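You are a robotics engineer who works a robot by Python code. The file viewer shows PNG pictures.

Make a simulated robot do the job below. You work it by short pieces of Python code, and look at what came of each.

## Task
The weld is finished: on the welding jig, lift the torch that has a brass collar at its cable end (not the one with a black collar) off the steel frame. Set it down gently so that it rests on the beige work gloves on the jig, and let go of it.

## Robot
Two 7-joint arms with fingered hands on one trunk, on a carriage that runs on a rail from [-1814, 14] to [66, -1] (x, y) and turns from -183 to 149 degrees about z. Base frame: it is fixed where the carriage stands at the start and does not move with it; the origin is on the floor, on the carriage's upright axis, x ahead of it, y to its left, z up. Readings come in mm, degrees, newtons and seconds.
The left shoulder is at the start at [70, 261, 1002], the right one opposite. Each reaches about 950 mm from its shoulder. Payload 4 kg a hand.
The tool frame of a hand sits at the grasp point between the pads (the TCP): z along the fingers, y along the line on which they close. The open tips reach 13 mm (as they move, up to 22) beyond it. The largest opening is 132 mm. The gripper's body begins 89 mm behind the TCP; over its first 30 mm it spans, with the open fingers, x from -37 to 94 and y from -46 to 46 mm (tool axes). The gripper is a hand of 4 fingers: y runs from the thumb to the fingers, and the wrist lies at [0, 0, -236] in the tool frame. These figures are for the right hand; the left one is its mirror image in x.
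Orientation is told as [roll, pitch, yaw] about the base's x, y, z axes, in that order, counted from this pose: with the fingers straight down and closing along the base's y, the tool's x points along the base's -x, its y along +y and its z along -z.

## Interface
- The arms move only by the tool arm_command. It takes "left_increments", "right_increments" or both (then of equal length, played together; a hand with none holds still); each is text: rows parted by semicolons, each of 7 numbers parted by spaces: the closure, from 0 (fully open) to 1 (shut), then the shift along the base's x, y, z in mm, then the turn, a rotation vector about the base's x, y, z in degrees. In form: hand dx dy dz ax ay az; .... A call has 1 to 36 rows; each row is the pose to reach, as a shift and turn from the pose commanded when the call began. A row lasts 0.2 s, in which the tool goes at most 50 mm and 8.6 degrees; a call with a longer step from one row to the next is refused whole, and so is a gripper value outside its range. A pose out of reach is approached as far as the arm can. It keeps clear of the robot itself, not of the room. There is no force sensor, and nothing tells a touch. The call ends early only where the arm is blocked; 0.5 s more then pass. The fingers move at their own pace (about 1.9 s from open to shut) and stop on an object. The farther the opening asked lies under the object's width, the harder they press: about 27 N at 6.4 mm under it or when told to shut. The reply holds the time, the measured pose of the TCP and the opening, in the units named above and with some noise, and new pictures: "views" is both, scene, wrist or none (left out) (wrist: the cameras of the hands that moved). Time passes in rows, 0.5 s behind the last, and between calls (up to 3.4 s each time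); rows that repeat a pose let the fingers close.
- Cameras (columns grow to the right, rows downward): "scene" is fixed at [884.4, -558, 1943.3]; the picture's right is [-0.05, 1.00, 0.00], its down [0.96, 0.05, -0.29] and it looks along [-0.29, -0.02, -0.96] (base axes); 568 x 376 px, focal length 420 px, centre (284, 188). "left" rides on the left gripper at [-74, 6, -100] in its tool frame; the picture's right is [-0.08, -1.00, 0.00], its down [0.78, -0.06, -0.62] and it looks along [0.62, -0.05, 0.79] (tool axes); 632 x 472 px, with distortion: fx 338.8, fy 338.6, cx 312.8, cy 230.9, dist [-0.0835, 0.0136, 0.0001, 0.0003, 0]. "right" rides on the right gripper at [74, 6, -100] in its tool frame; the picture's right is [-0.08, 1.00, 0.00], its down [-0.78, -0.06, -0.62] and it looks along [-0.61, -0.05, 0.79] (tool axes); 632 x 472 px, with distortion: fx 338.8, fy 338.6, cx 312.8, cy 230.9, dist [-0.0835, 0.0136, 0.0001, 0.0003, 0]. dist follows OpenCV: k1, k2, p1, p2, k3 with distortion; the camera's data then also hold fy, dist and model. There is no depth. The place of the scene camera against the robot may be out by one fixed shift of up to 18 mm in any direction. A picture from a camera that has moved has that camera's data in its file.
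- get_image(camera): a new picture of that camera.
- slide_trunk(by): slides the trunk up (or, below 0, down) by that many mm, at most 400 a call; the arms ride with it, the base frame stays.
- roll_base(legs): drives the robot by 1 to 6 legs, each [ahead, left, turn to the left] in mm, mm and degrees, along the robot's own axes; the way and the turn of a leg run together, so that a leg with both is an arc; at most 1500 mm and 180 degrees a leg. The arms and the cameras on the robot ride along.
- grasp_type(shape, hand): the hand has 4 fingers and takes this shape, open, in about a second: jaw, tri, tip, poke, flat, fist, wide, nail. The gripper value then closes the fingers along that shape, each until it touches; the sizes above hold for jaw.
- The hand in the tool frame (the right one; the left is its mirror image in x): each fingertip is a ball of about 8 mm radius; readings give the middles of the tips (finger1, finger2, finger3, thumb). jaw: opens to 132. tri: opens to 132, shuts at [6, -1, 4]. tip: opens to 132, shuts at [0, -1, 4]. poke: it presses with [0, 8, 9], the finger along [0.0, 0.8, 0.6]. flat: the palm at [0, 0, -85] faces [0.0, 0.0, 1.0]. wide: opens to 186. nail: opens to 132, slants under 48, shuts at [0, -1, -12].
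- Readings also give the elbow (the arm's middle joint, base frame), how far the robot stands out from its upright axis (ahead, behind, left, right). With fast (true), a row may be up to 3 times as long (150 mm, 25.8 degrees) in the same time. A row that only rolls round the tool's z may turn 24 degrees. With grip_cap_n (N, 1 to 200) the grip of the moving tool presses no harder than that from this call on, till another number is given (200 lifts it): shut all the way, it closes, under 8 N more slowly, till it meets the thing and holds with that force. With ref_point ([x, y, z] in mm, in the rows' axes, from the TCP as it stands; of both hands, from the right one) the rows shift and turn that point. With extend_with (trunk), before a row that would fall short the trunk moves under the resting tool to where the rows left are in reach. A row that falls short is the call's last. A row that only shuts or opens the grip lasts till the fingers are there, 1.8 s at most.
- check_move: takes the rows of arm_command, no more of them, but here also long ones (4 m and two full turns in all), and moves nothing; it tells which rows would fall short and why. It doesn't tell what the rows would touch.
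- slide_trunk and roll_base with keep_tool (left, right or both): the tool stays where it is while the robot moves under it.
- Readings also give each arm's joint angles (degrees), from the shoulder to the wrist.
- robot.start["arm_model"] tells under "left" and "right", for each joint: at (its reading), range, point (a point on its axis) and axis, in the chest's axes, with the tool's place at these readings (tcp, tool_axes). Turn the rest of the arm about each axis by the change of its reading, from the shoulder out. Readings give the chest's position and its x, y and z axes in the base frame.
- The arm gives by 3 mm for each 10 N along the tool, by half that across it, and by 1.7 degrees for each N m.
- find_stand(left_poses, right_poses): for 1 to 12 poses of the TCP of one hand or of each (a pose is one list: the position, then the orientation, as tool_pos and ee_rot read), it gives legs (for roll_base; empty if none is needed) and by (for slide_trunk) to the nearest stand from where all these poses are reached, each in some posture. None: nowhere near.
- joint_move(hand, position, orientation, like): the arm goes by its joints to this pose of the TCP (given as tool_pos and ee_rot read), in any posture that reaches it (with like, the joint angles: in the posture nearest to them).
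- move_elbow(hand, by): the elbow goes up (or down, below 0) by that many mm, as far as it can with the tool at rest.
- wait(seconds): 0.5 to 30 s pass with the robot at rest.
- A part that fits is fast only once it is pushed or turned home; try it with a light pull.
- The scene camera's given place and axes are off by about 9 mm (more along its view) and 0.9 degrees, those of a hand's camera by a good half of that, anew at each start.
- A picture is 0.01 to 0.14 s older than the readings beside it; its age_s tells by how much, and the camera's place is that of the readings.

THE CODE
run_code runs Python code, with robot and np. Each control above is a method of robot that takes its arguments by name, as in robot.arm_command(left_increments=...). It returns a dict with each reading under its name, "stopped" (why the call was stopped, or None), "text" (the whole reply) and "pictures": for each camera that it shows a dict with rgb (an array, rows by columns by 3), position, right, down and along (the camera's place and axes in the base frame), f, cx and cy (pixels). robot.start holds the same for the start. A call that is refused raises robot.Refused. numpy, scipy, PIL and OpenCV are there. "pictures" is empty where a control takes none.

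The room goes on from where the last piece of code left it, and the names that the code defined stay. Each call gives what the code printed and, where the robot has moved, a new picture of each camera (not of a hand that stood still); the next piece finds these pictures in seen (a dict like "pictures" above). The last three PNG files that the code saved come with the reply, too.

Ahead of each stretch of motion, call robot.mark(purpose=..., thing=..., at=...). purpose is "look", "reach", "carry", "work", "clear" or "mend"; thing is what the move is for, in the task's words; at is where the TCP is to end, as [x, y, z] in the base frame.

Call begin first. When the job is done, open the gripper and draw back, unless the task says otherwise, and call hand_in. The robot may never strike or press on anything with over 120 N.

Request:
begin()

```text
The code runs in /workdir/runs/start0.
time_s: 0.0
left_tool_pos: [551.4, -94.1, 1128.3]
left_ee_rot: [-0.2, -0.2, -0.1]
left_gripper_width: 131.6
left_shape: jaw
left_fingertips: [[-23.5, 74.1, 4.3], [0.0, 73.9, 4.8], [23.2, 73.5, 5.1], [0.2, -76.8, 4.1]]
left_joint angles: [127.4, -17.3, -105.8, 18.4, -52.3, 115.2, -50.7]
left_elbow: [350.0, 121.3, 1206.3]
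right_tool_pos: [308.0, -407.8, 1126.2]
right_ee_rot: [0.0, 0.1, 0.1]
right_gripper_width: 131.9
right_shape: jaw
right_fingertips: [[23.4, 74.2, 5.7], [0.0, 74.3, 4.8], [-23.1, 74.4, 4.5], [0.2, -74.7, 4.2]]
right_joint angles: [13.9, 124.8, 18.8, 102.0, -46.5, 111.0, 112.0]
right_elbow: [44.5, -560.3, 1221.8]
trunk travel left (down, up): [-479.0, 461.0]
robot x, y, heading: [1.0, 1.9, 0.0]
stands out: [651.0, 2025.0, 333.0, 642.0]
chest position: [-0.6, 1.0, 1002.1]
chest axes: [[1.0, 0.0, 0.0], [0.0, 1.0, 0.0], [0.0, 0.0, 1.0]]
at 0 s; pictures: scene, right, left
```

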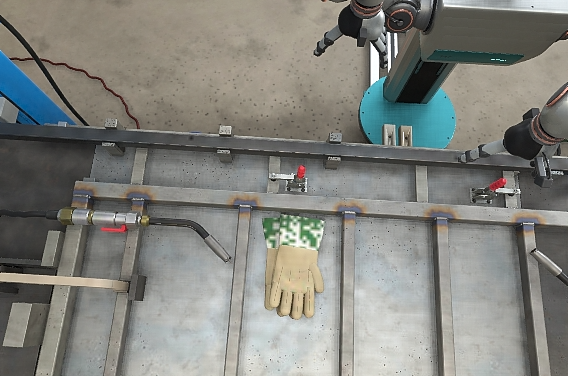

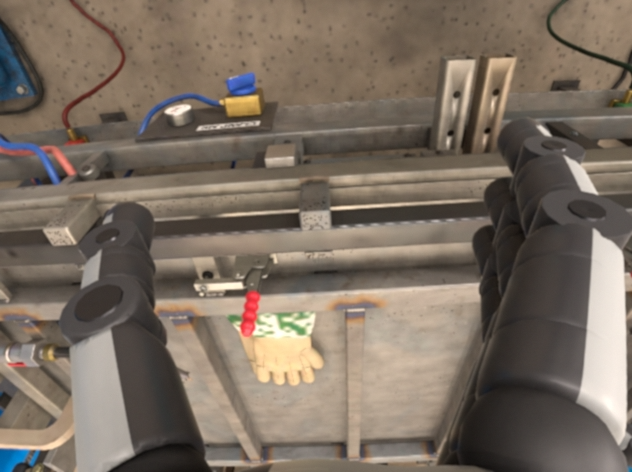

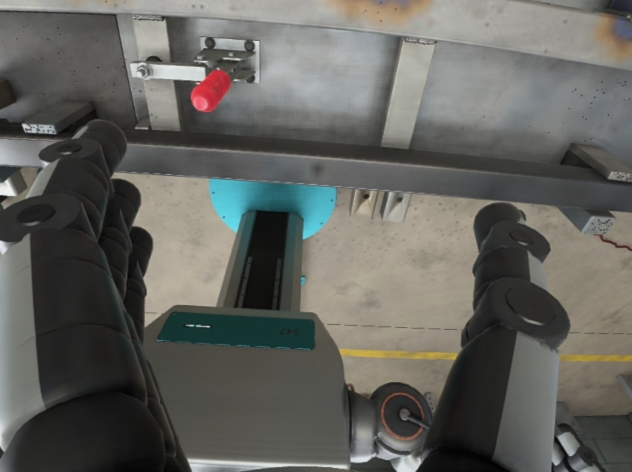

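```python
from PIL import Image
import json
s=robot.start
print(s.keys())
print(s['arm_model'])
for k,p in s['pictures'].items():
    print(k,{a:b for a,b in p.items() if a!='rgb'})
sc=s['pictures']['scene']['rgb']
Image.fromarray(sc).resize((568*3,376*3),Image.LANCZOS).save('sc.png')
Image.fromarray(sc[170:330,0:340]).resize((340*5,160*5),Image.LANCZOS).save('sc2.png')
Image.fromarray(s['pictures']['right']['rgb']).resize((632*2,472*2),Image.LANCZOS).save('r.png')
```

```text
dict_keys(['stopped', 'text', 'time_s', 'left_tool_pos', 'left_ee_rot', 'left_gripper_width', 'left_shape', 'left_fingertips', 'left_joint angles', 'left_elbow', 'right_tool_pos', 'right_ee_rot', 'right_gripper_width', 'right_shape', 'right_fingertips', 'right_joint angles', 'right_elbow', 'trunk travel left (down, up)', 'robot x, y, heading', 'stands out', 'chest position', 'chest axes', 'pictures', 'arm_model'])
{'left': {'at': [127.35, -17.32, -105.8, 18.4, -52.29, 115.16, -50.7], 'range': [[-66.0, 170.0], [-23.0, 147.0], [-147.0, 147.0], [2.0, 144.0], [-164.0, 164.0], [-115.0, 115.0], [-172.0, 172.0]], 'point': [[70.0, 187.9, 0.0], [70.0, 261.0, 0.0], [154.8, 227.7, 64.8], [350.8, 121.3, 203.6], [434.2, 85.1, 266.0], [550.6, -93.6, 361.8], [550.6, -93.7, 306.8]], 'axis': [[0.0, -1.0, 0.0], [-0.6067, 0.0, 0.7949], [-0.7589, 0.2977, -0.5792], [0.6483, 0.2599, -0.7157], [-0.7003, 0.5725, -0.4264], [0.6329, 0.7742, -0.0002], [-0.001, 0.001, 1.0]], 'slides': [False, False, False, False, False, False, False], 'tcp': [550.8, -93.8, 125.5], 'tool_axes': [[-1.0, -0.0006, -0.001], [-0.0006, 1.0, -0.001], [0.001, -0.001, -1.0]]}, 'right': {'at': [13.93, 124.82, 18.78, 102.02, -46.47, 111.0, 112.01], 'range': [[-66.0, 170.0], [-23.0, 147.0], [-147.0, 147.0], [2.0, 144.0], [-164.0, 164.0], [-115.0, 115.0],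 [-172.0, 172.0]], 'point': [[70.0, -187.9, 0.0], [70.0, -261.0, 0.0], [54.6, -352.8, 61.9], [45.6, -561.2, 221.6], [138.4, -548.1, 279.7], [308.5, -409.3, 360.2], [308.5, -409.2, 305.2]], 'axis': [[0.0, -1.0, 0.0], [-0.9706, 0.0, -0.2407], [-0.1374, -0.821, 0.5541], [-0.4996, 0.5405, 0.6769], [0.8652, 0.3507, 0.3585], [-0.3757, 0.9267, 0.0001], [0.0001, 0.0002, -1.0]], 'slides': [False, False, False, False, False, False, False], 'tcp': [308.5, -409.2, 123.9], 'tool_axes': [[-1.0, -0.001, -0.0001], [-0.001, 1.0, 0.0002], [0.0001, 0.0002, -1.0]]}}
scene {'position': array([ 884.4, -558. , 1943.3]), 'right': array([-0.0528,  0.9986,  0.    ]), 'down': array([ 0.9561,  0.0506, -0.2886]), 'along': array([-0.2882, -0.0152, -0.9575]), 'f': 419.6, 'cx': 284.0, 'cy': 188.0, 'age_s': 0.105}
right {'position': array([ 234.7, -403.5, 1225.5]), 'right': array([ 7.72e-02,  9.97e-01, -6.00e-04]), 'down': array([ 0.7845, -0.0604,  0.6172]), 'along': array([ 0.6153, -0.0482, -0.7869]), 'f': 338.8, 'cx': 312.8, 'cy': 230.9, 'fy': 338.6, 'dist': array([-0.0835,  0.0136,  0.0001,  0.0003,  0.    ]), 'model': 'radial', 'age_s': 0.034}
left {'position': array([ 622.8,  -86.6, 1227.7]), 'right': array([ 0.0783, -0.9969,  0.0013]), 'down': array([-0.7863, -0.061 ,  0.6148]), 'along': array([-0.6129, -0.0492, -0.7887]), 'f': 338.8, 'cx': 312.8, 'cy': 230.9, 'fy': 338.6, 'dist': array([-0.0835,  0.0136,  0.0001,  0.0003,  0.    ]), 'model': 'radial', 'age_s': 0.05}
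at 0 s; pictures: sc.png, sc2.png, r.png
```

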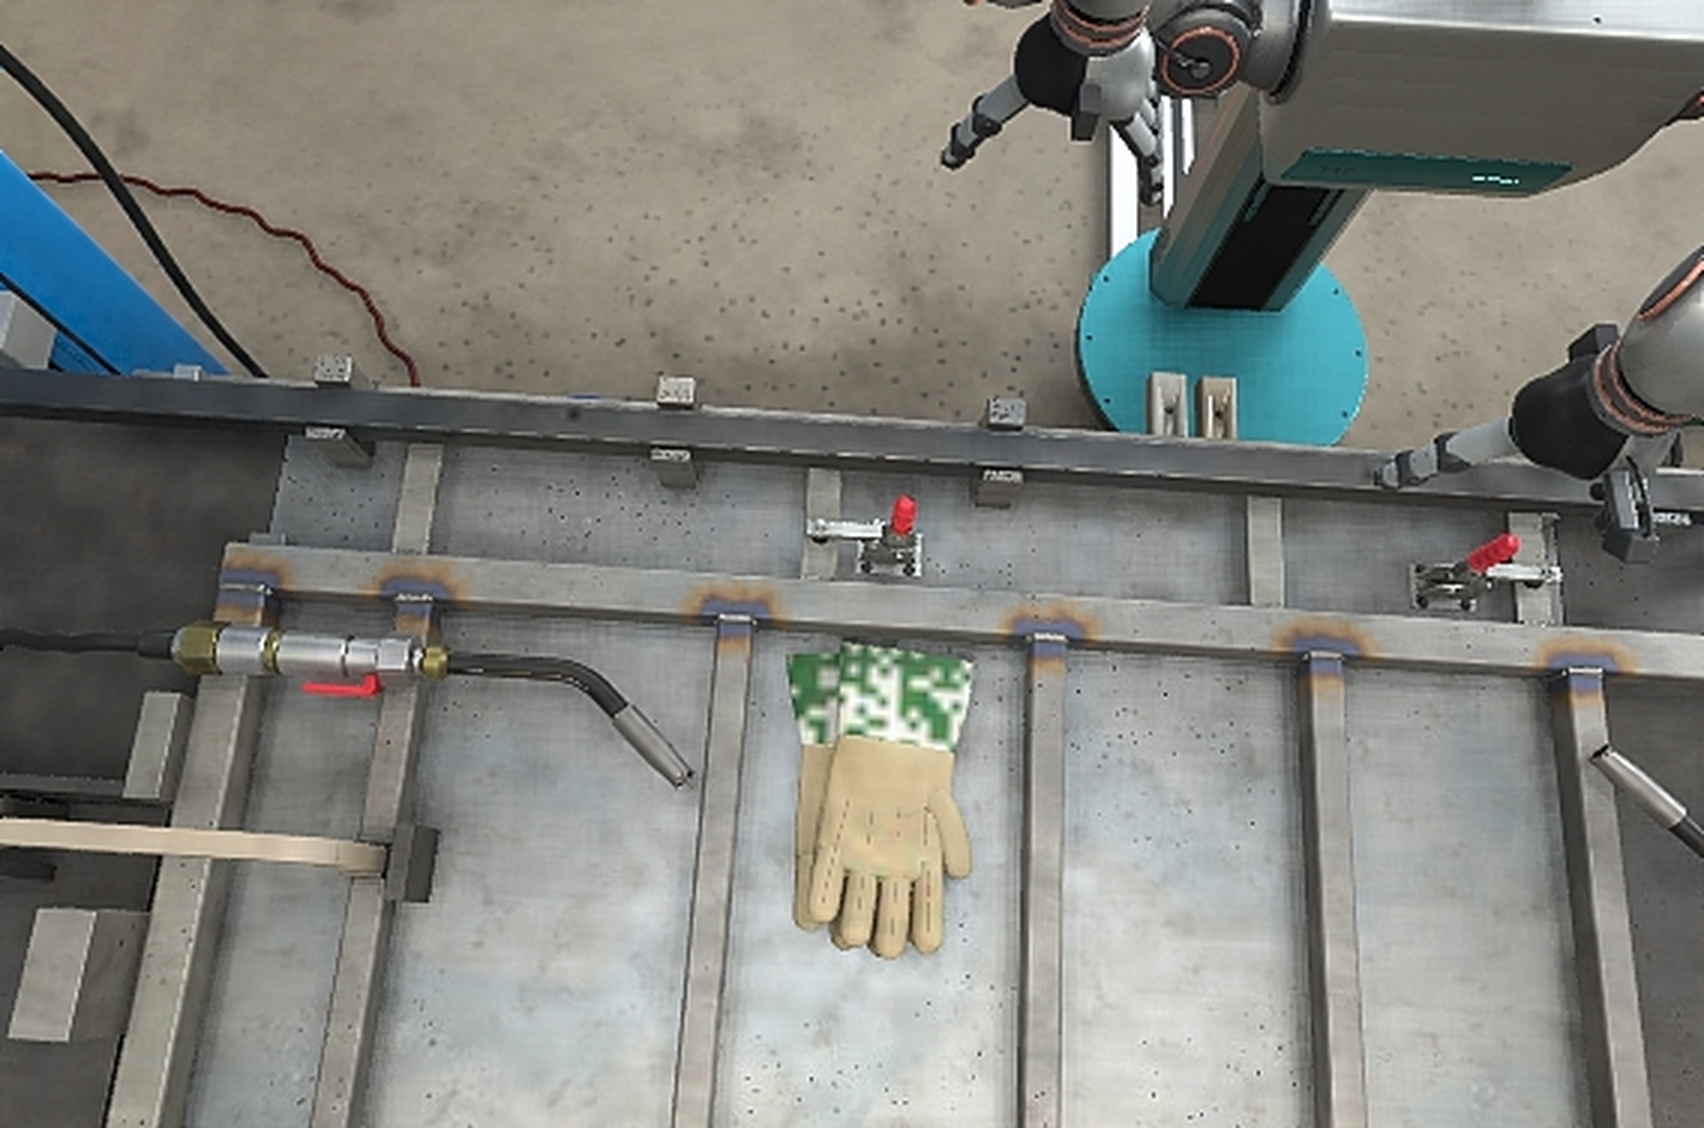

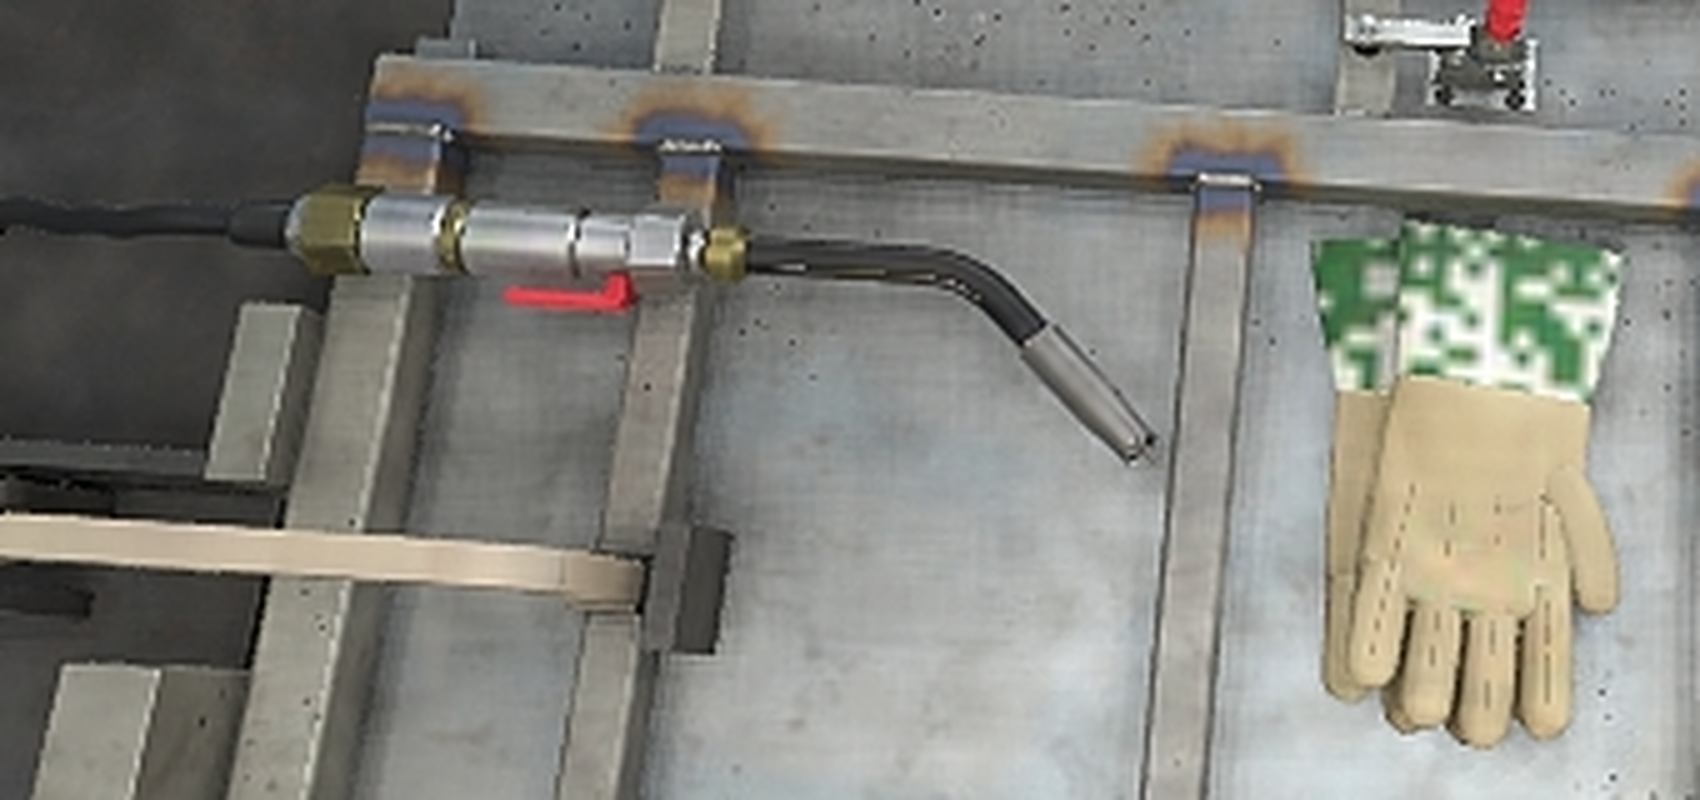

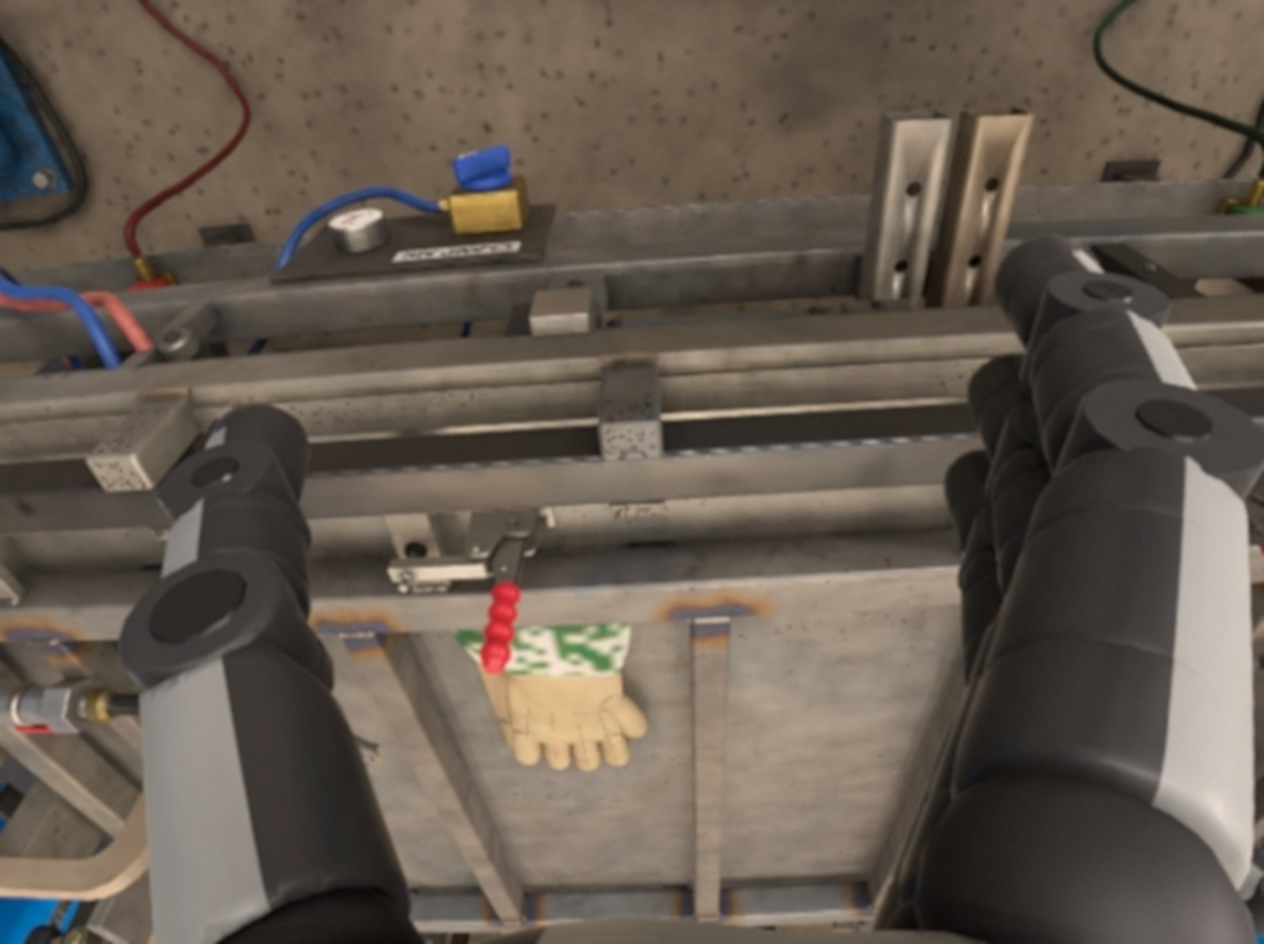

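```python
import cv2
def ray(p,u,v):
    if 'dist' in p:
        K=np.array([[p['f'],0,p['cx']],[0,p['fy'],p['cy']],[0,0,1]])
        x,y=cv2.undistortPoints(np.array([[[u,v]]],float),K,np.array(p['dist'],float))[0,0]
    else:
        x,y=(u-p['cx'])/p['f'],(v-p['cy'])/p['f']
    d=np.array(p['along'])+x*np.array(p['right'])+y*np.array(p['down'])
    return np.array(p['position'],float),d/np.linalg.norm(d)
def proj(p,P):
    P=np.atleast_2d(P)-np.array(p['position'])
    x=P@p['right']/(P@p['along']);y=P@p['down']/(P@p['along'])
    if 'dist' in p:
        k1,k2,p1,p2,k3=p['dist'];r=x*x+y*y;k=1+k1*r+k2*r*r
        x,y=x*k+2*p1*x*y+p2*(r+2*x*x),y*k+p1*(r+2*y*y)+2*p2*x*y
    return np.c_[p['cx']+p['f']*x,p['cy']+p.get('fy',p['f'])*y]
def tri(*obs):
    A=np.zeros((3,3));b=np.zeros(3);R=[]
    for p,u,v in obs:
        o,d=ray(p,u,v);M=np.eye(3)-np.outer(d,d);A+=M;b+=M@o;R.append((o,M))
    P=np.linalg.solve(A,b)
    return P.round(1),[round(float(np.linalg.norm(M@(P-o))),1) for o,M in R]
def onz(p,u,v,z):
    o,d=ray(p,u,v);return (o+d*(z-o[2])/d[2]).round(1)
def crop(p,x0,y0,x1,y1,k,name,grid=10):
    from PIL import ImageDraw
    rgb=p['rgb'] if isinstance(p,dict) else p
    im=Image.fromarray(rgb[y0:y1,x0:x1]).resize(((x1-x0)*k,(y1-y0)*k),Image.BICUBIC)
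    d=ImageDraw.Draw(im)
    for x in range((x0//grid+1)*grid,x1,grid):
        X=(x-x0+.5)*k;d.line([X,0,X,8],fill=(255,255,0));d.text((X-8,9),str(x),fill=(255,255,0))
    for y in range((y0//grid+1)*grid,y1,grid):
        Y=(y-y0+.5)*k;d.line([0,Y,8,Y],fill=(255,255,0));d.text((10,Y-5),str(y),fill=(255,255,0))
    im.save(name)
S0=s['pictures']['scene'];R0=s['pictures']['right'];L0=s['pictures']['left']
def s3(u,v):return (S0,u/3-.33,v/3-.33)
def r2(u,v):return (R0,u/2-.25,v/2-.25)
for n,a,b in [('weld3',(1048,636),(711,621)),('weld2',(735,618),(356,636)),('brass front',(434,662),(96,706)),('nozzle',(686,780),(374,750)),('glove mid finger',(891,955),(587,768)),('glove thumb',(960,876),(640,736)),('clamp top',(905,500),(494,662)),('post',(1005,412),(631,442)),('cuff',(952,753),(621,672)),('trigger',(375,688),(44,730))]:
    print(n,tri(s3(*a),r2(*b)))
crop(R0,0,300,200,472,7,'a.png')
crop(S0,50,185,160,250,12,'b.png')
crop(S0,230,195,360,330,9,'c.png')
```

```text
weld3 (array([ 627.5, -389.8,  911.6]), [17.2, 17.2])
weld2 (array([ 631.9, -657.3,  909. ]), [15.6, 15.6])
brass front (array([ 689. , -901.6,  932.3]), [12.6, 12.6])
nozzle (array([ 771.1, -683.9,  926.1]), [15.5, 15.5])
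glove mid finger (array([ 893.4, -511. ,  882.3]), [16.1, 16.1])
glove thumb (array([ 828.1, -455. ,  885.4]), [18.5, 18.5])
clamp top (array([ 547.9, -519. ,  997.2]), [16.1, 16.1])
post (array([ 440.4, -433.7,  942.1]), [16.6, 16.6])
cuff (array([ 727.9, -464.6,  882.1]), [18.3, 18.3])
trigger (array([ 709.9, -949.6,  942.5]), [4.4, 4.4])
at 0 s; pictures: a.png, b.png, c.png
```

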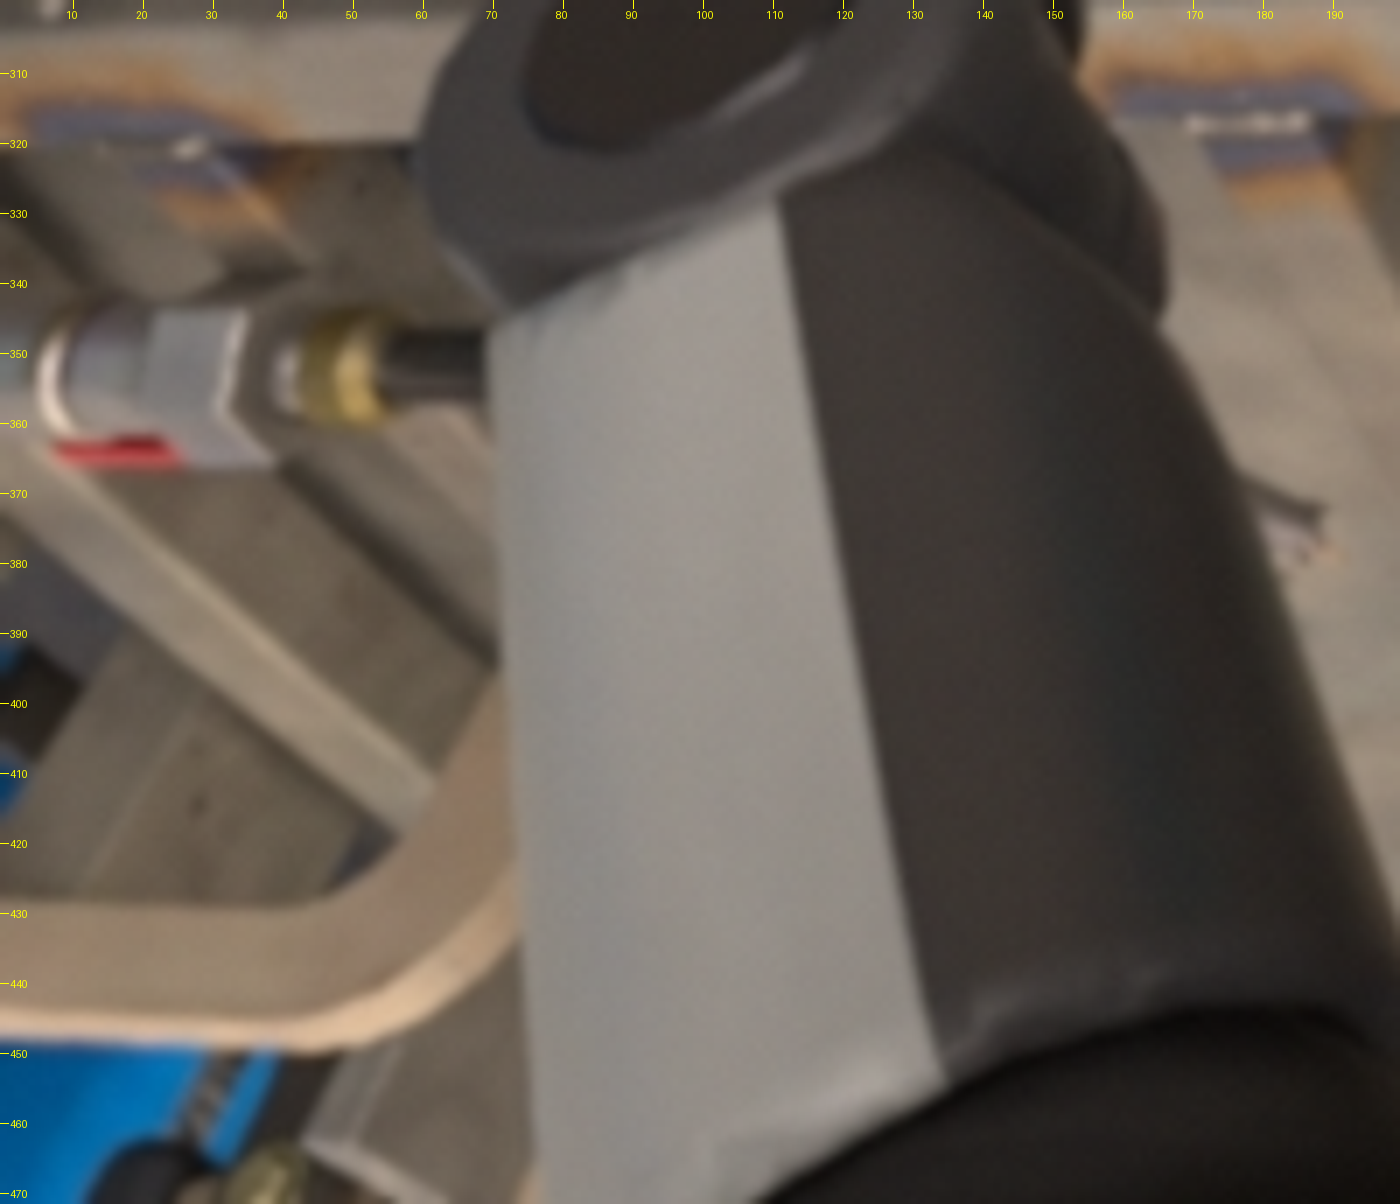

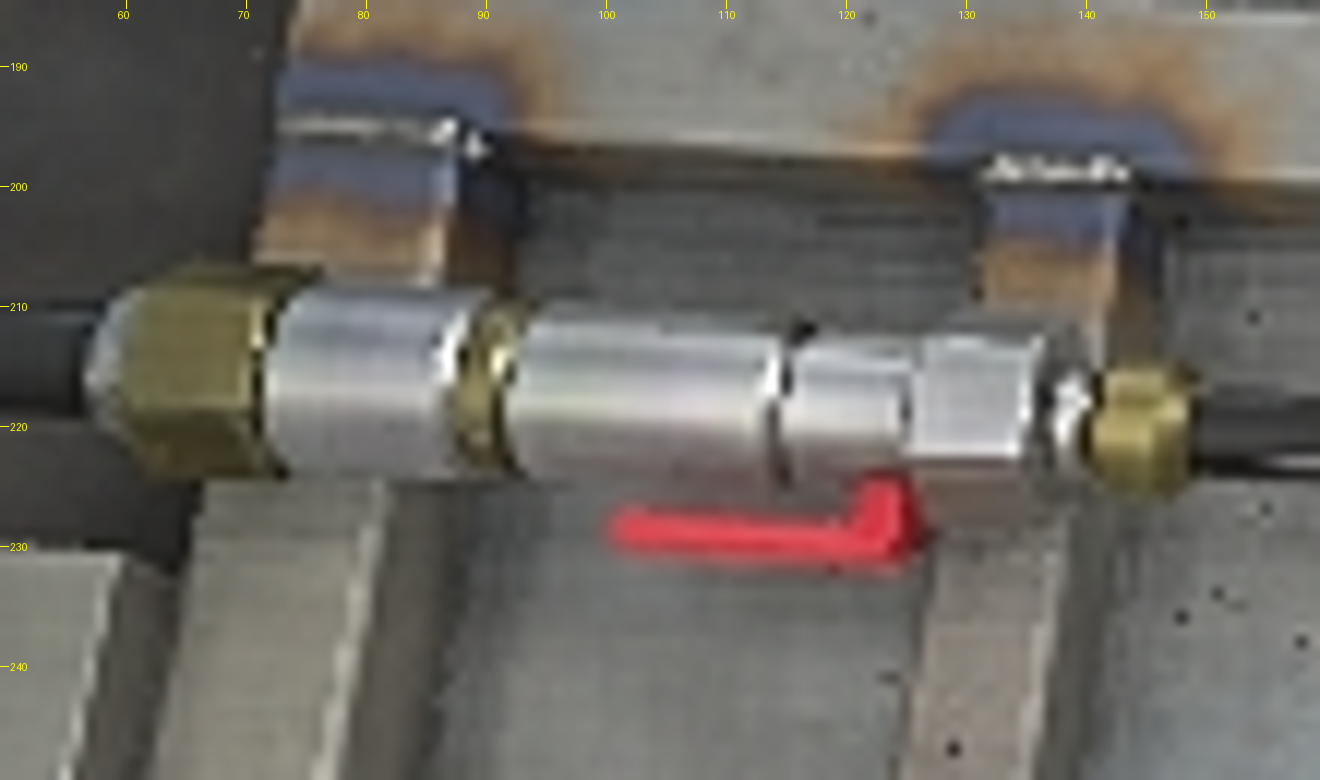

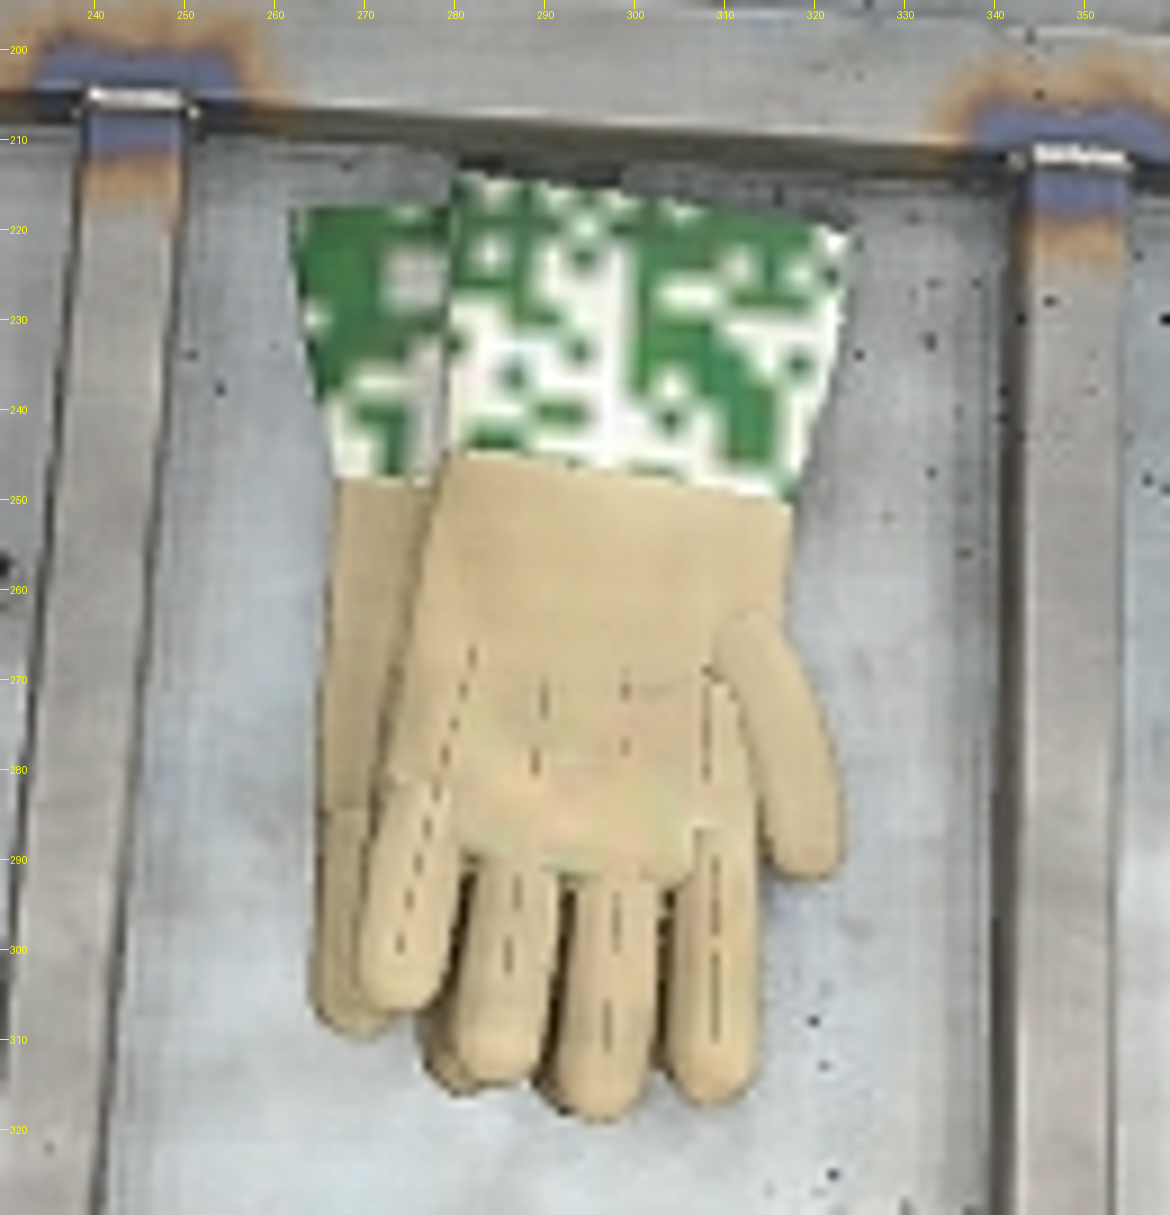

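```python
from scipy.spatial.transform import Rotation as Rot
B0=np.diag([-1.,1,-1])
def Rm(e): return Rot.from_euler('xyz',e,degrees=True).as_matrix()@B0
def Em(R): return Rot.from_matrix(R@B0.T).as_euler('xyz',degrees=True)
def tips(r,h): return np.array(r[h+'_tool_pos'])+np.array(r[h+'_fingertips'])@Rm(r[h+'_ee_rot']).T
for h in ['left','right']:
    T=tips(s,h);print(h,T.round(1),proj(S0,T).round(1), proj(s['pictures'][h],T).round(1))
print(proj(S0,[[0,0,0],[0,0,50],[0,0,100]]))
crop(S0,300,0,420,90,11,'a.png')
crop(S0,440,90,568,215,10,'b.png')
Image.fromarray(L0['rgb']).resize((632*2,472*2),Image.LANCZOS).save('c.png')
```

```text
left [[ 575.   -20.1 1123.8]
 [ 551.5  -20.2 1123.2]
 [ 528.3  -20.6 1122.9]
 [ 551.1 -170.9 1124.5]] [[552.3 172.5]
 [550.6 161.9]
 [548.9 151.5]
 [478.  157.9]] [[101.  139.3]
 [120.1 198.1]
 [136.1 244.8]
 [511.8 226. ]]
right [[ 284.5 -333.6 1120.5]
 [ 307.9 -333.5 1121.4]
 [ 331.  -333.4 1121.7]
 [ 307.9 -482.5 1122. ]] [[396.1  45.6]
 [396.5  54.3]
 [396.8  63.1]
 [330.7  51.1]] [[530.7 142.2]
 [513.8 201.4]
 [498.8 248.2]
 [127.7 226.7]]
[[404.26069649 136.92111858]
 [407.05662537 132.79326516]
 [409.98565319 128.46890712]]
at 0 s; pictures: a.png, b.png, c.png
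```

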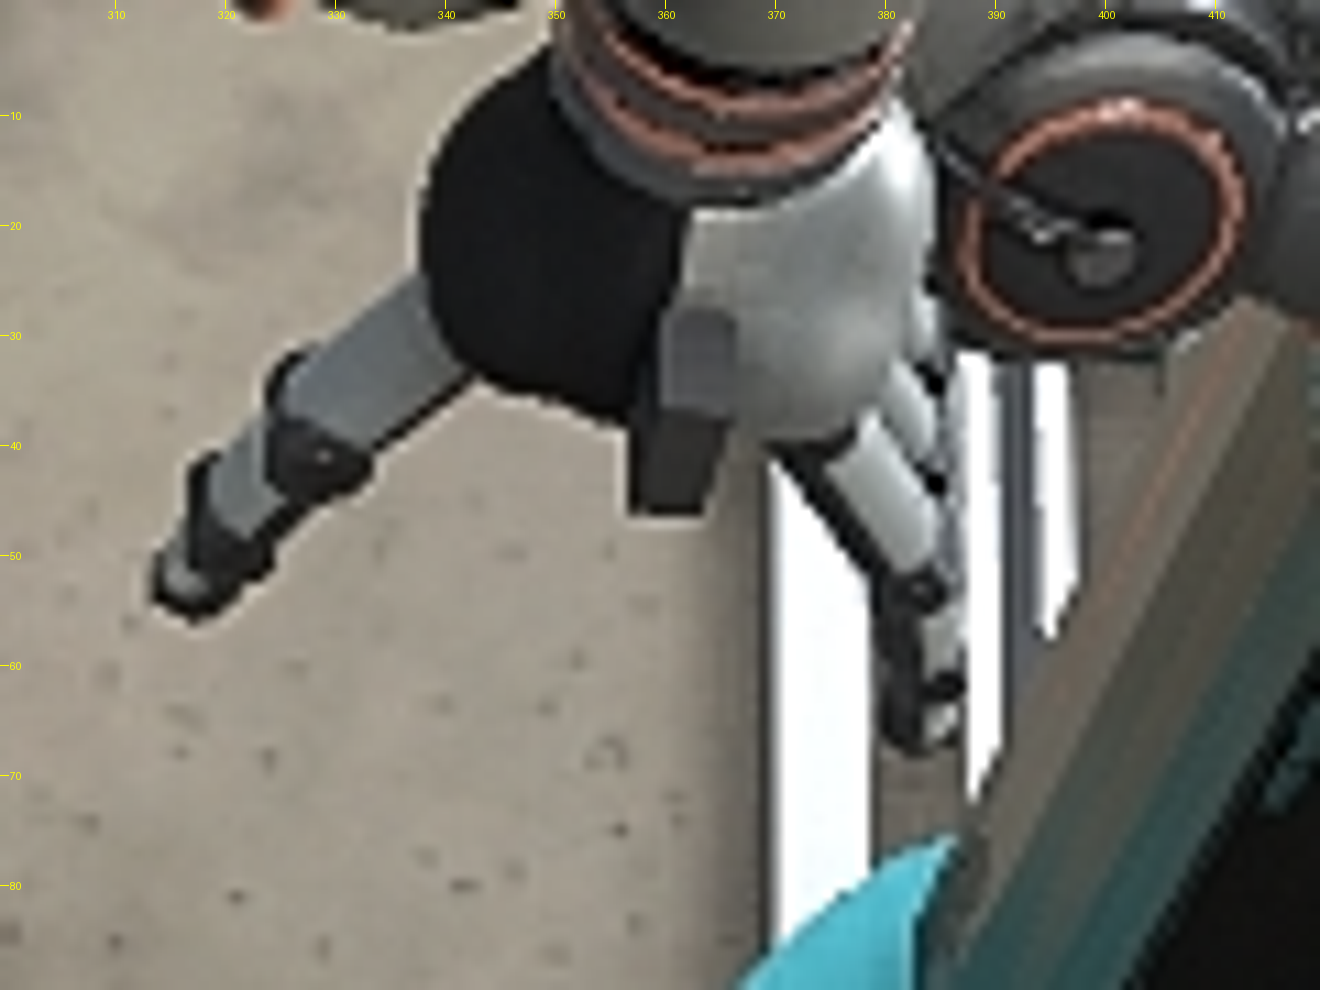

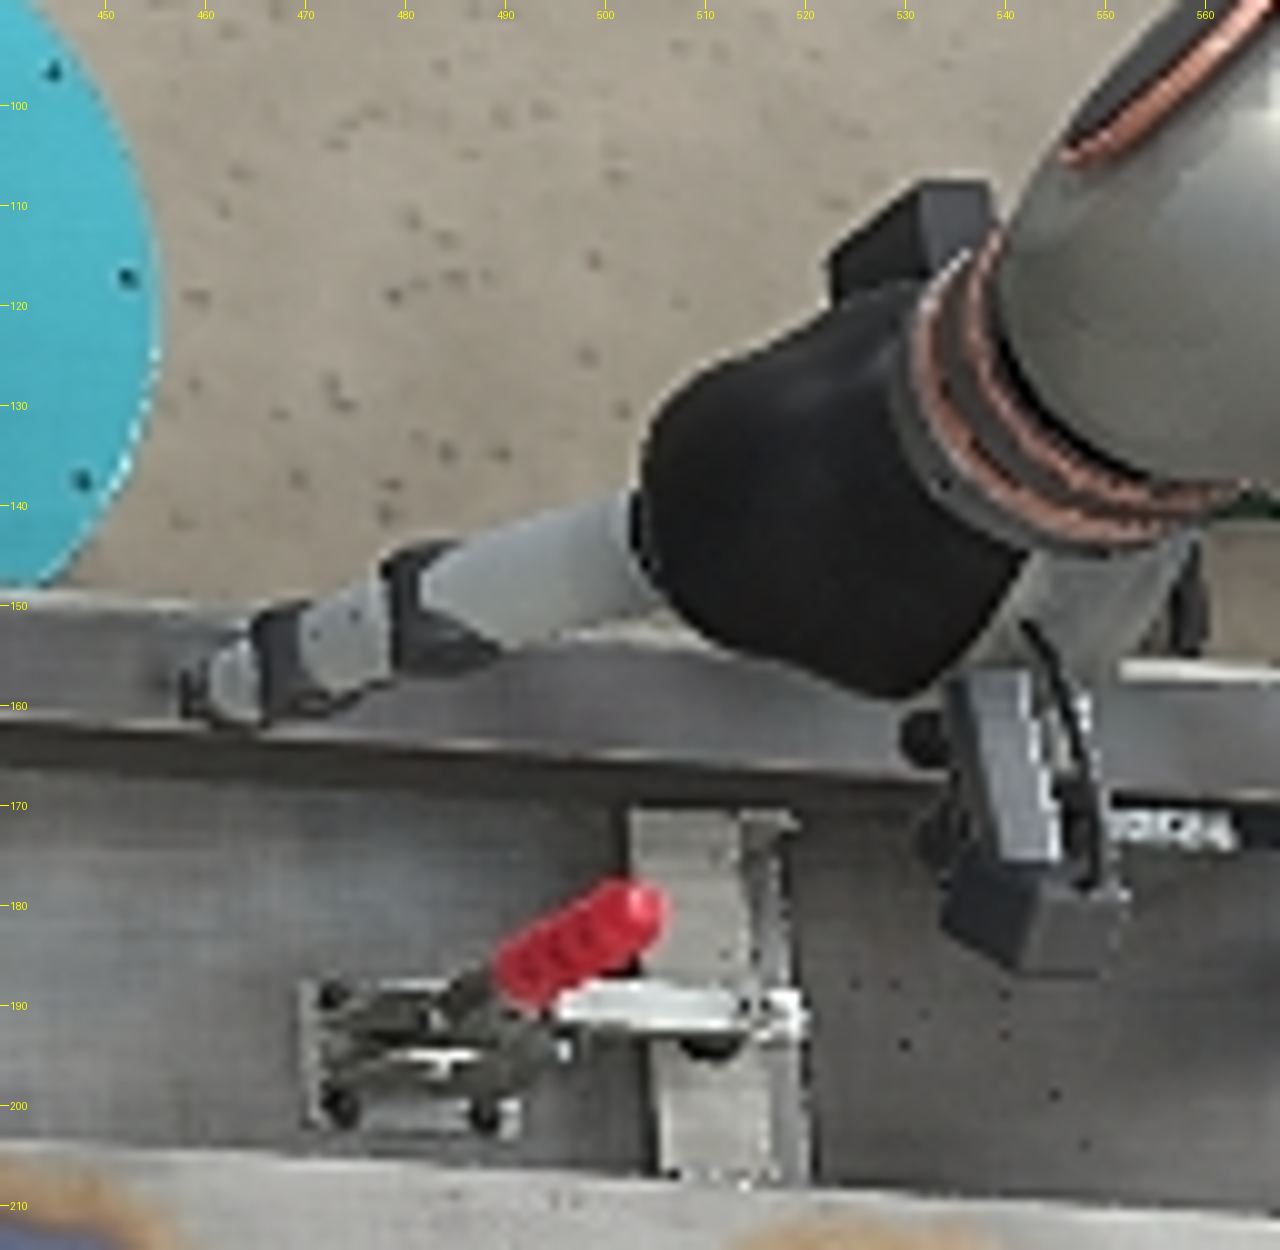

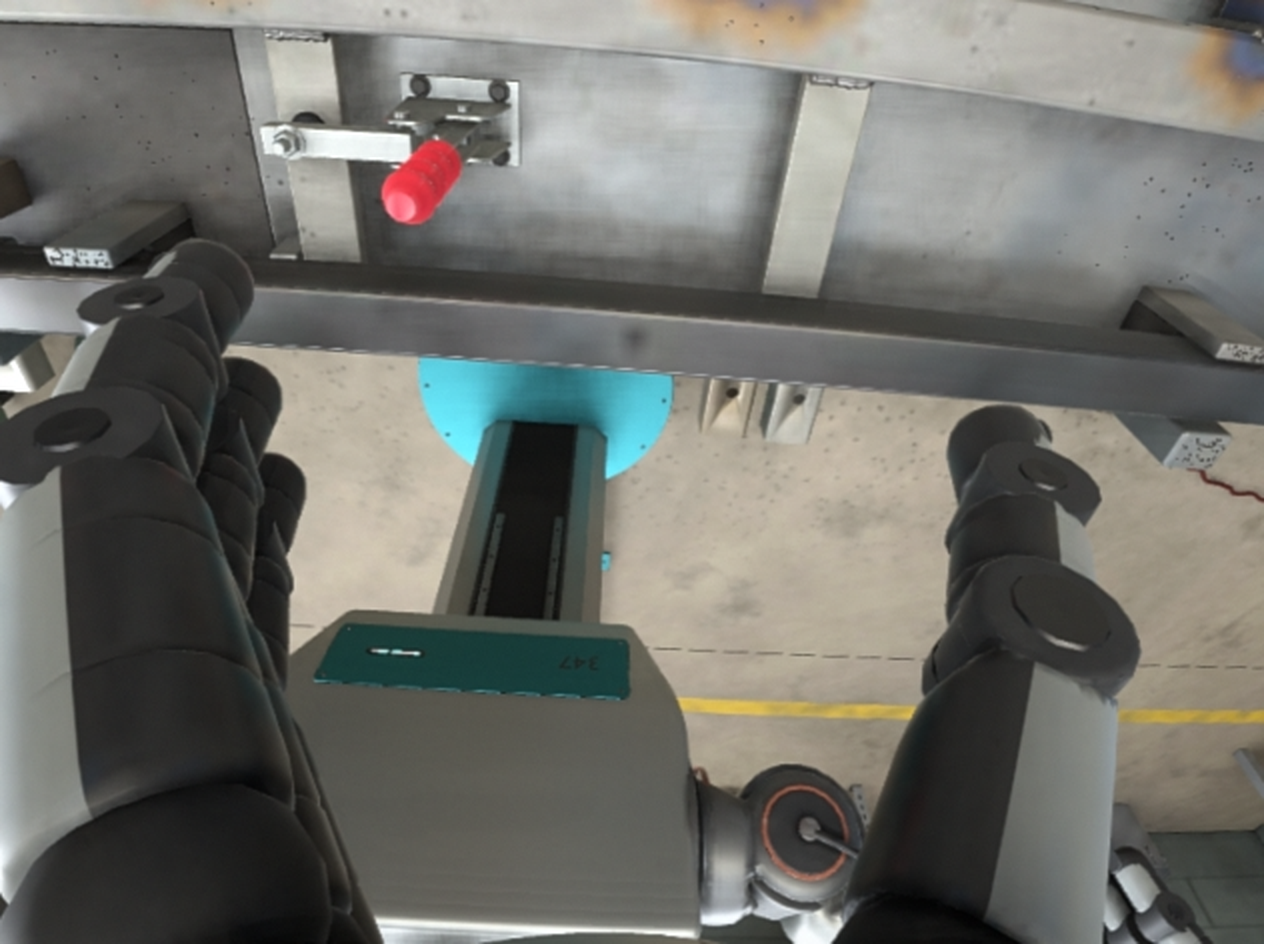

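```python
from scipy.optimize import least_squares
def adj(p,e):
    q=dict(p);A=np.array([p['right'],p['down'],p['along']]).T
    U,_,Vt=np.linalg.svd(A);A=U@Vt
    q['position']=np.array(p['position'])+A@e[:3]
    A=A@Rot.from_rotvec(e[3:],degrees=True).as_matrix()
    q['right'],q['down'],q['along']=A.T
    return q
cams={'S0':(S0,0),'R0':(R0,1),'L0':(L0,2)}
def S3(u,v):return ('S0',u/3-.33,v/3-.33)
def R2(u,v):return ('R0',u/2-.25,v/2-.25)
def L2(u,v):return ('L0',u/2-.25,v/2-.25)
pts={'weld3':[('S0',349.5,212),R2(711,621)],'weld2':[('S0',244.5,205.3),('R0',177.7,317)],
'brassf':[('S0',144.7,220.3),('R0',49,352.3)],'nozzle':[S3(686,780),('R0',187,376)],
'gmid':[S3(891,950),R2(587,764)],'gthumb':[S3(960,870),R2(640,730)],'clamp':[S3(905,503),R2(494,662)],
'post':[S3(1005,412),R2(631,442),L2(1200,450)],'cuff':[('S0',317.3,250.3),R2(621,672)],
'post2':[S3(676,389),R2(122,473)],'post3':[S3(1003,476),R2(637,511)],
'clampL':[('S0',503,181),L2(407,200)],'boltL1':[('S0',473.3,200.3),L2(499,91)],'boltL2':[('S0',488,201),L2(420,86)],
'postL':[('S0',556.5,172.5),L2(79,257)],
'hole1':[S3(1168,412),R2(913,188),L2(800,398)],'hole2':[S3(1217,416),R2(991,184),L2(733,394)],
}
TL,TR=tips(s,'left'),tips(s,'right')
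known=[(TR[3],('S0',317.2,52),1),(TR[2],('S0',382.8,64.3),1),(TL[3],('S0',462,157.7),1),
(TR[3],('R0',127,228.5),3),(TR[0],('R0',524,143.5),3),(TR[1],('R0',505.5,199),3),
(TL[3],('L0',499,228),3),(TL[0],('L0',102,143.5),3),(TL[1],('L0',119,200),3)]
def BA(verbose=True):
    names=list(pts)
    X0=np.array([tri(*[(cams[c][0],u,v) for c,u,v in pts[n]])[0] for n in names])
    def f(x):
        E=x[:18].reshape(3,6);X=x[18:].reshape(-1,3)
        C={k:adj(p,E[i]) for k,(p,i) in cams.items()}
        r=[E[0]/np.array([12,12,15,.7,.7,.7]),E[1]/np.array([3,3,4,.4,.4,.4]),E[2]/np.array([3,3,4,.4,.4,.4])]
        for n,P in zip(names,X):
            for c,u,v in pts[n]: r.append((proj(C[c],P)[0]-[u,v])/0.8)
        for P,(c,u,v),w in known: r.append((proj(C[c],P)[0]-[u,v])/w)
        return np.concatenate(r)
    o=least_squares(f,np.r_[np.zeros(18),X0.ravel()],loss='soft_l1')
    E=o.x[:18].reshape(3,6);X=o.x[18:].reshape(-1,3)
    C={k:adj(p,E[i]) for k,(p,i) in cams.items()}
    if verbose:
        print(E.round(2))
        for n,P in zip(names,X): print(n,P.round(1),[(proj(C[c],P)[0]-[u,v]).round(1).tolist() for c,u,v in pts[n]])
        for P,(c,u,v),w in known: print(c,(proj(C[c],P)[0]-[u,v]).round(1))
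    return E,C,dict(zip(names,X))
E,C,X=BA()
zt=X['brassf'][2]
for n,u,v in [('collar',65.5,215.5),('ring',90,217),('groove',114,218.5),('trig end',100.5,228.3),('trig base',124,228),('block',131,218),('bend',190,223),('nozzle base',205,239),('tip',229,260),('relief end',46,214),('cable',0,213)]:
    print(n,onz(C['S0'],u,v,zt))
```

```text
[[ 8.1   0.65 -2.7   0.    1.37 -0.13]
 [ 1.5   0.01 -2.33 -0.1  -0.17  0.18]
 [ 2.95 -0.37 -2.82  0.08 -0.39  0.04]]
weld3 [ 628.2 -372.8  915.9] [[-0.3, -0.0], [0.2, 0.0]]
weld2 [ 625.2 -637.7  915.8] [[0.1, 0.1], [-0.1, -0.0]]
brassf [ 680.3 -876.6  938. ] [[-0.5, -0.4], [0.4, 0.1]]
nozzle [ 765.4 -664.8  933.9] [[0.0, 0.0], [-0.0, -0.0]]
gmid [ 886.8 -495.   885.7] [[-0.3, -0.1], [0.3, 0.0]]
gthumb [ 821.6 -438.2  887.6] [[0.8, 0.1], [-0.5, -0.0]]
clamp [ 546.3 -502.  1001.7] [[0.2, 0.1], [-0.1, -0.0]]
post [ 439.4 -416.7  948.6] [[-0.0, 0.1], [-0.2, 0.2], [-0.3, 0.1]]
cuff [ 725.2 -447.3  888.4] [[0.5, 0.1], [-0.3, -0.0]]
post2 [ 435.9 -699.3  949.9] [[0.4, 0.4], [-0.2, -0.0]]
post3 [ 494.7 -417.2  940. ] [[-0.3, -0.0], [0.1, 0.0]]
clampL [ 555.5  -22.7 1008.8] [[-0.0, -0.2], [-0.0, -0.1]]
boltL1 [567.3 -31.1 870.5] [[0.1, 0.2], [0.0, 0.1]]
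boltL2 [568.5   5.5 876.4] [[0.0, 0.1], [0.0, 0.0]]
postL [497.4 163.8 931.3] [[-0.0, -0.1], [-0.0, -0.0]]
hole1 [ 365.3 -236.3  804.6] [[-0.1, 0.0], [-0.1, 0.1], [-0.3, 0.2]]
hole2 [ 365.3 -186.6  803.9] [[0.1, -0.3], [0.2, -0.1], [0.3, -0.3]]
S0 [-0.  -0.4]
S0 [-0.2 -0.2]
S0 [-0.3  0.7]
R0 [ 1.4 -1.7]
R0 [-0.5 -1.1]
R0 [2.2 1.7]
L0 [ 4.7 -0.7]
L0 [-1.2  0.2]
L0 [0.7 0.5]
collar [  679.7 -1067.7   938. ]
ring [  680.2 -1008.2   938. ]
groove [ 680.8 -949.9  938. ]
trig end [ 706.5 -978.2  938. ]
trig base [ 702.9 -922.2  938. ]
block [ 677.4 -909.2  938. ]
bend [ 682.2 -765.1  938. ]
nozzle base [ 719.4 -724.7  938. ]
tip [ 766.5 -662.8  938. ]
relief end [  678.5 -1115.2   938. ]
cable [  681.9 -1225.6   938. ]
at 0 s; pictures: none, as the robot has not moved
```

```python
def Rz(a): return Rot.from_euler('z',a,degrees=True).as_matrix()
def Ry(a): return Rot.from_euler('y',a,degrees=True).as_matrix()
def Rx(a): return Rot.from_euler('x',a,degrees=True).as_matrix()
def G(t,r,psi=0): return Rz(psi)@Ry(-r)@Rx(-t)@Rz(90)@B0
print(G(25,20).round(2))
for yg,t,r in [(-908,25,25),(-908,35,10),(-908,30,15),(-945,35,30),(-960,35,40),(-1000,55,35),(-908,20,20),(-908,0,0)]:
    R=G(t,r);P=[680,yg,935]
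    Rf=Rz(-65)@R;Pf=[800,-495,915]
    try:
        o=robot.find_stand(right_poses=[list(P)+Em(R).tolist()])
        o2=robot.find_stand(right_poses=[list(P)+Em(R).tolist(),Pf+Em(Rf).tolist()])
        print(yg,t,r,o['text'],'|',o2['text'])
    except Exception as e: print(yg,t,r,e)
for n,u,v,z in [('bar1 L',131.5,199,916),('bar1 R',143,199,916),('bar0 L',73,195,916),('bar0 R',87.5,195,916),('bar2 L',239,206,916),('bar2 R',250,206,916),('bar2 far L',225,375,916),('bar2 far R',236,375,916),('bar3 L',344,213,916),('bar3 far L',342.5,375,916),('g cuff L',280,213,895),('g cuff R',324,220,895),('g2 cuff L',261.5,217.5,885),('g palm',294,272,900),('g little',274,306,890),('g2 little',269,309,880),('g wrist L',279,245,895),('g wrist R',317,250,895)]:
    print(n,onz(C['S0'],u,v,z))
```

```text
[[-0.14 -0.94  0.31]
 [-0.91  0.   -0.42]
 [ 0.4  -0.34 -0.85]]
-908 25 25 legs: None
by: None | legs: None
by: None
-908 35 10 legs: None
by: None | legs: None
by: None
-908 30 15 legs: None
by: None | legs: None
by: None
-945 35 30 legs: None
by: None | legs: None
by: None
-960 35 40 legs: None
by: None | legs: None
by: None
-1000 55 35 legs: None
by: None | legs: None
by: None
-908 20 20 legs: None
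by: None | legs: None
by: None
-908 0 0 legs: None
by: None | legs: None
by: None
bar1 L [ 624.1 -923.2  916. ]
bar1 R [ 622.6 -894.5  916. ]
bar0 L [  621.7 -1070.8   916. ]
bar0 R [  619.8 -1034.7   916. ]
bar2 L [ 627.7 -651.8  916. ]
bar2 R [ 626.2 -624.1  916. ]
bar2 far L [1020.9 -652.2  916. ]
bar2 far R [1019.8 -627.5  916. ]
bar3 L [ 631.6 -386.   916. ]
bar3 far L [1009.  -386.9  916. ]
g cuff L [ 635.2 -547.4  895. ]
g cuff R [ 647.6 -433.9  895. ]
g2 cuff L [ 647.3 -594.5  885. ]
g palm [ 783.1 -505.6  900. ]
g little [ 865.6 -550.2  890. ]
g2 little [ 873.1 -562.   880. ]
g wrist L [ 717.8 -545.8  895. ]
g wrist R [ 725.4 -449.9  895. ]
at 0 s; pictures: scene
```

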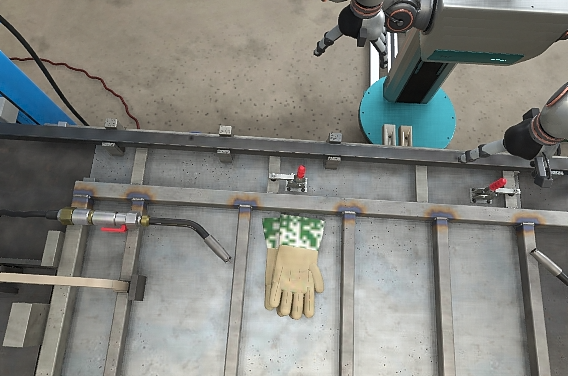

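```python
AM=s['arm_model']
def fk(h,q,full=False):
    m=AM[h];R=np.eye(3);t=np.zeros(3);J=[]
    for a,p,ax,qi in zip(m['at'],m['point'],m['axis'],q):
        p=np.array(p);ax=np.array(ax)/np.linalg.norm(ax)
        J.append(R@p+t)
        Ri=Rot.from_rotvec(ax*np.radians(qi-a)).as_matrix()
        t=R@(p-Ri@p)+t;R=R@Ri
    P=R@np.array(m['tcp'])+t;Rt=R@np.array(m['tool_axes']).T
    return (P,Rt,np.array(J)) if full else (P,Rt)
for e in [2,10,20,30,40]:
    q=list(AM['right']['at']);q[3]=e
    P,R,J=fk('right',q,True);print(e,np.linalg.norm(J[5]-J[1]))
import time
for yg,t,r in [(-700,0,0),(-750,0,0),(-800,20,20),(-850,20,20),(-850,30,30),(-880,30,30),(-908,35,35),(-908,45,45),(-908,50,0),(-908,50,20),(-950,50,45),(-950,55,70)]:
    R=G(t,r);P=np.array([680,yg,935]);W=P-236*R[:,2]
    t0=time.time()
    o=robot.find_stand(right_poses=[list(map(float,P))+Em(R).tolist()])
    print(yg,t,r,round(np.hypot(W[0]-66,W[1]+1)-270),o['text'].replace('\n',' '),round(time.time()-t0,1))
```

```text
2 706.1078867384566
10 704.4456585154002
20 697.5818294671956
30 685.4520314601967
40 668.1509182612317
-700 0 0 660 legs: [[63.7, -0.5, 0.0], [0.0, 0.0, 15.0]] by: 100.0 0.4
-750 0 0 699 legs: None by: None 0.3
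-800 20 20 628 legs: [[63.7, -0.5, 0.0], [0.0, 0.0, 15.0]] by: 100.0 0.5
-850 20 20 668 legs: [[63.7, -0.5, 0.0], [0.0, 0.0, 15.0]] by: 100.0 0.3
-850 30 30 622 legs: [[63.7, -0.5, 0.0], [0.0, 0.0, 15.0]] by: 100.0 0.3
-880 30 30 647 legs: [[63.7, -0.5, 0.0], [0.0, 0.0, 15.0]] by: 100.0 0.3
-908 35 35 651 legs: [[63.7, -0.5, 0.0], [0.0, 0.0, 15.0]] by: 100.0 0.4
-908 45 45 621 legs: [[63.7, -0.5, 0.0], [0.0, 0.0, 15.0]] by: 0.0 0.3
-908 50 0 681 legs: None by: None 0.3
-908 50 20 648 legs: [[63.7, -0.5, 0.0], [0.0, 0.0, 15.0]] by: 0.0 0.5
-950 50 45 650 legs: [[63.7, -0.5, 0.0], [0.0, 0.0, 15.0]] by: 0.0 0.5
-950 55 70 629 legs: [[63.7, -0.5, 0.0], [0.0, 0.0, 15.0]] by: 0.0 0.4
at 0 s; pictures: scene
```

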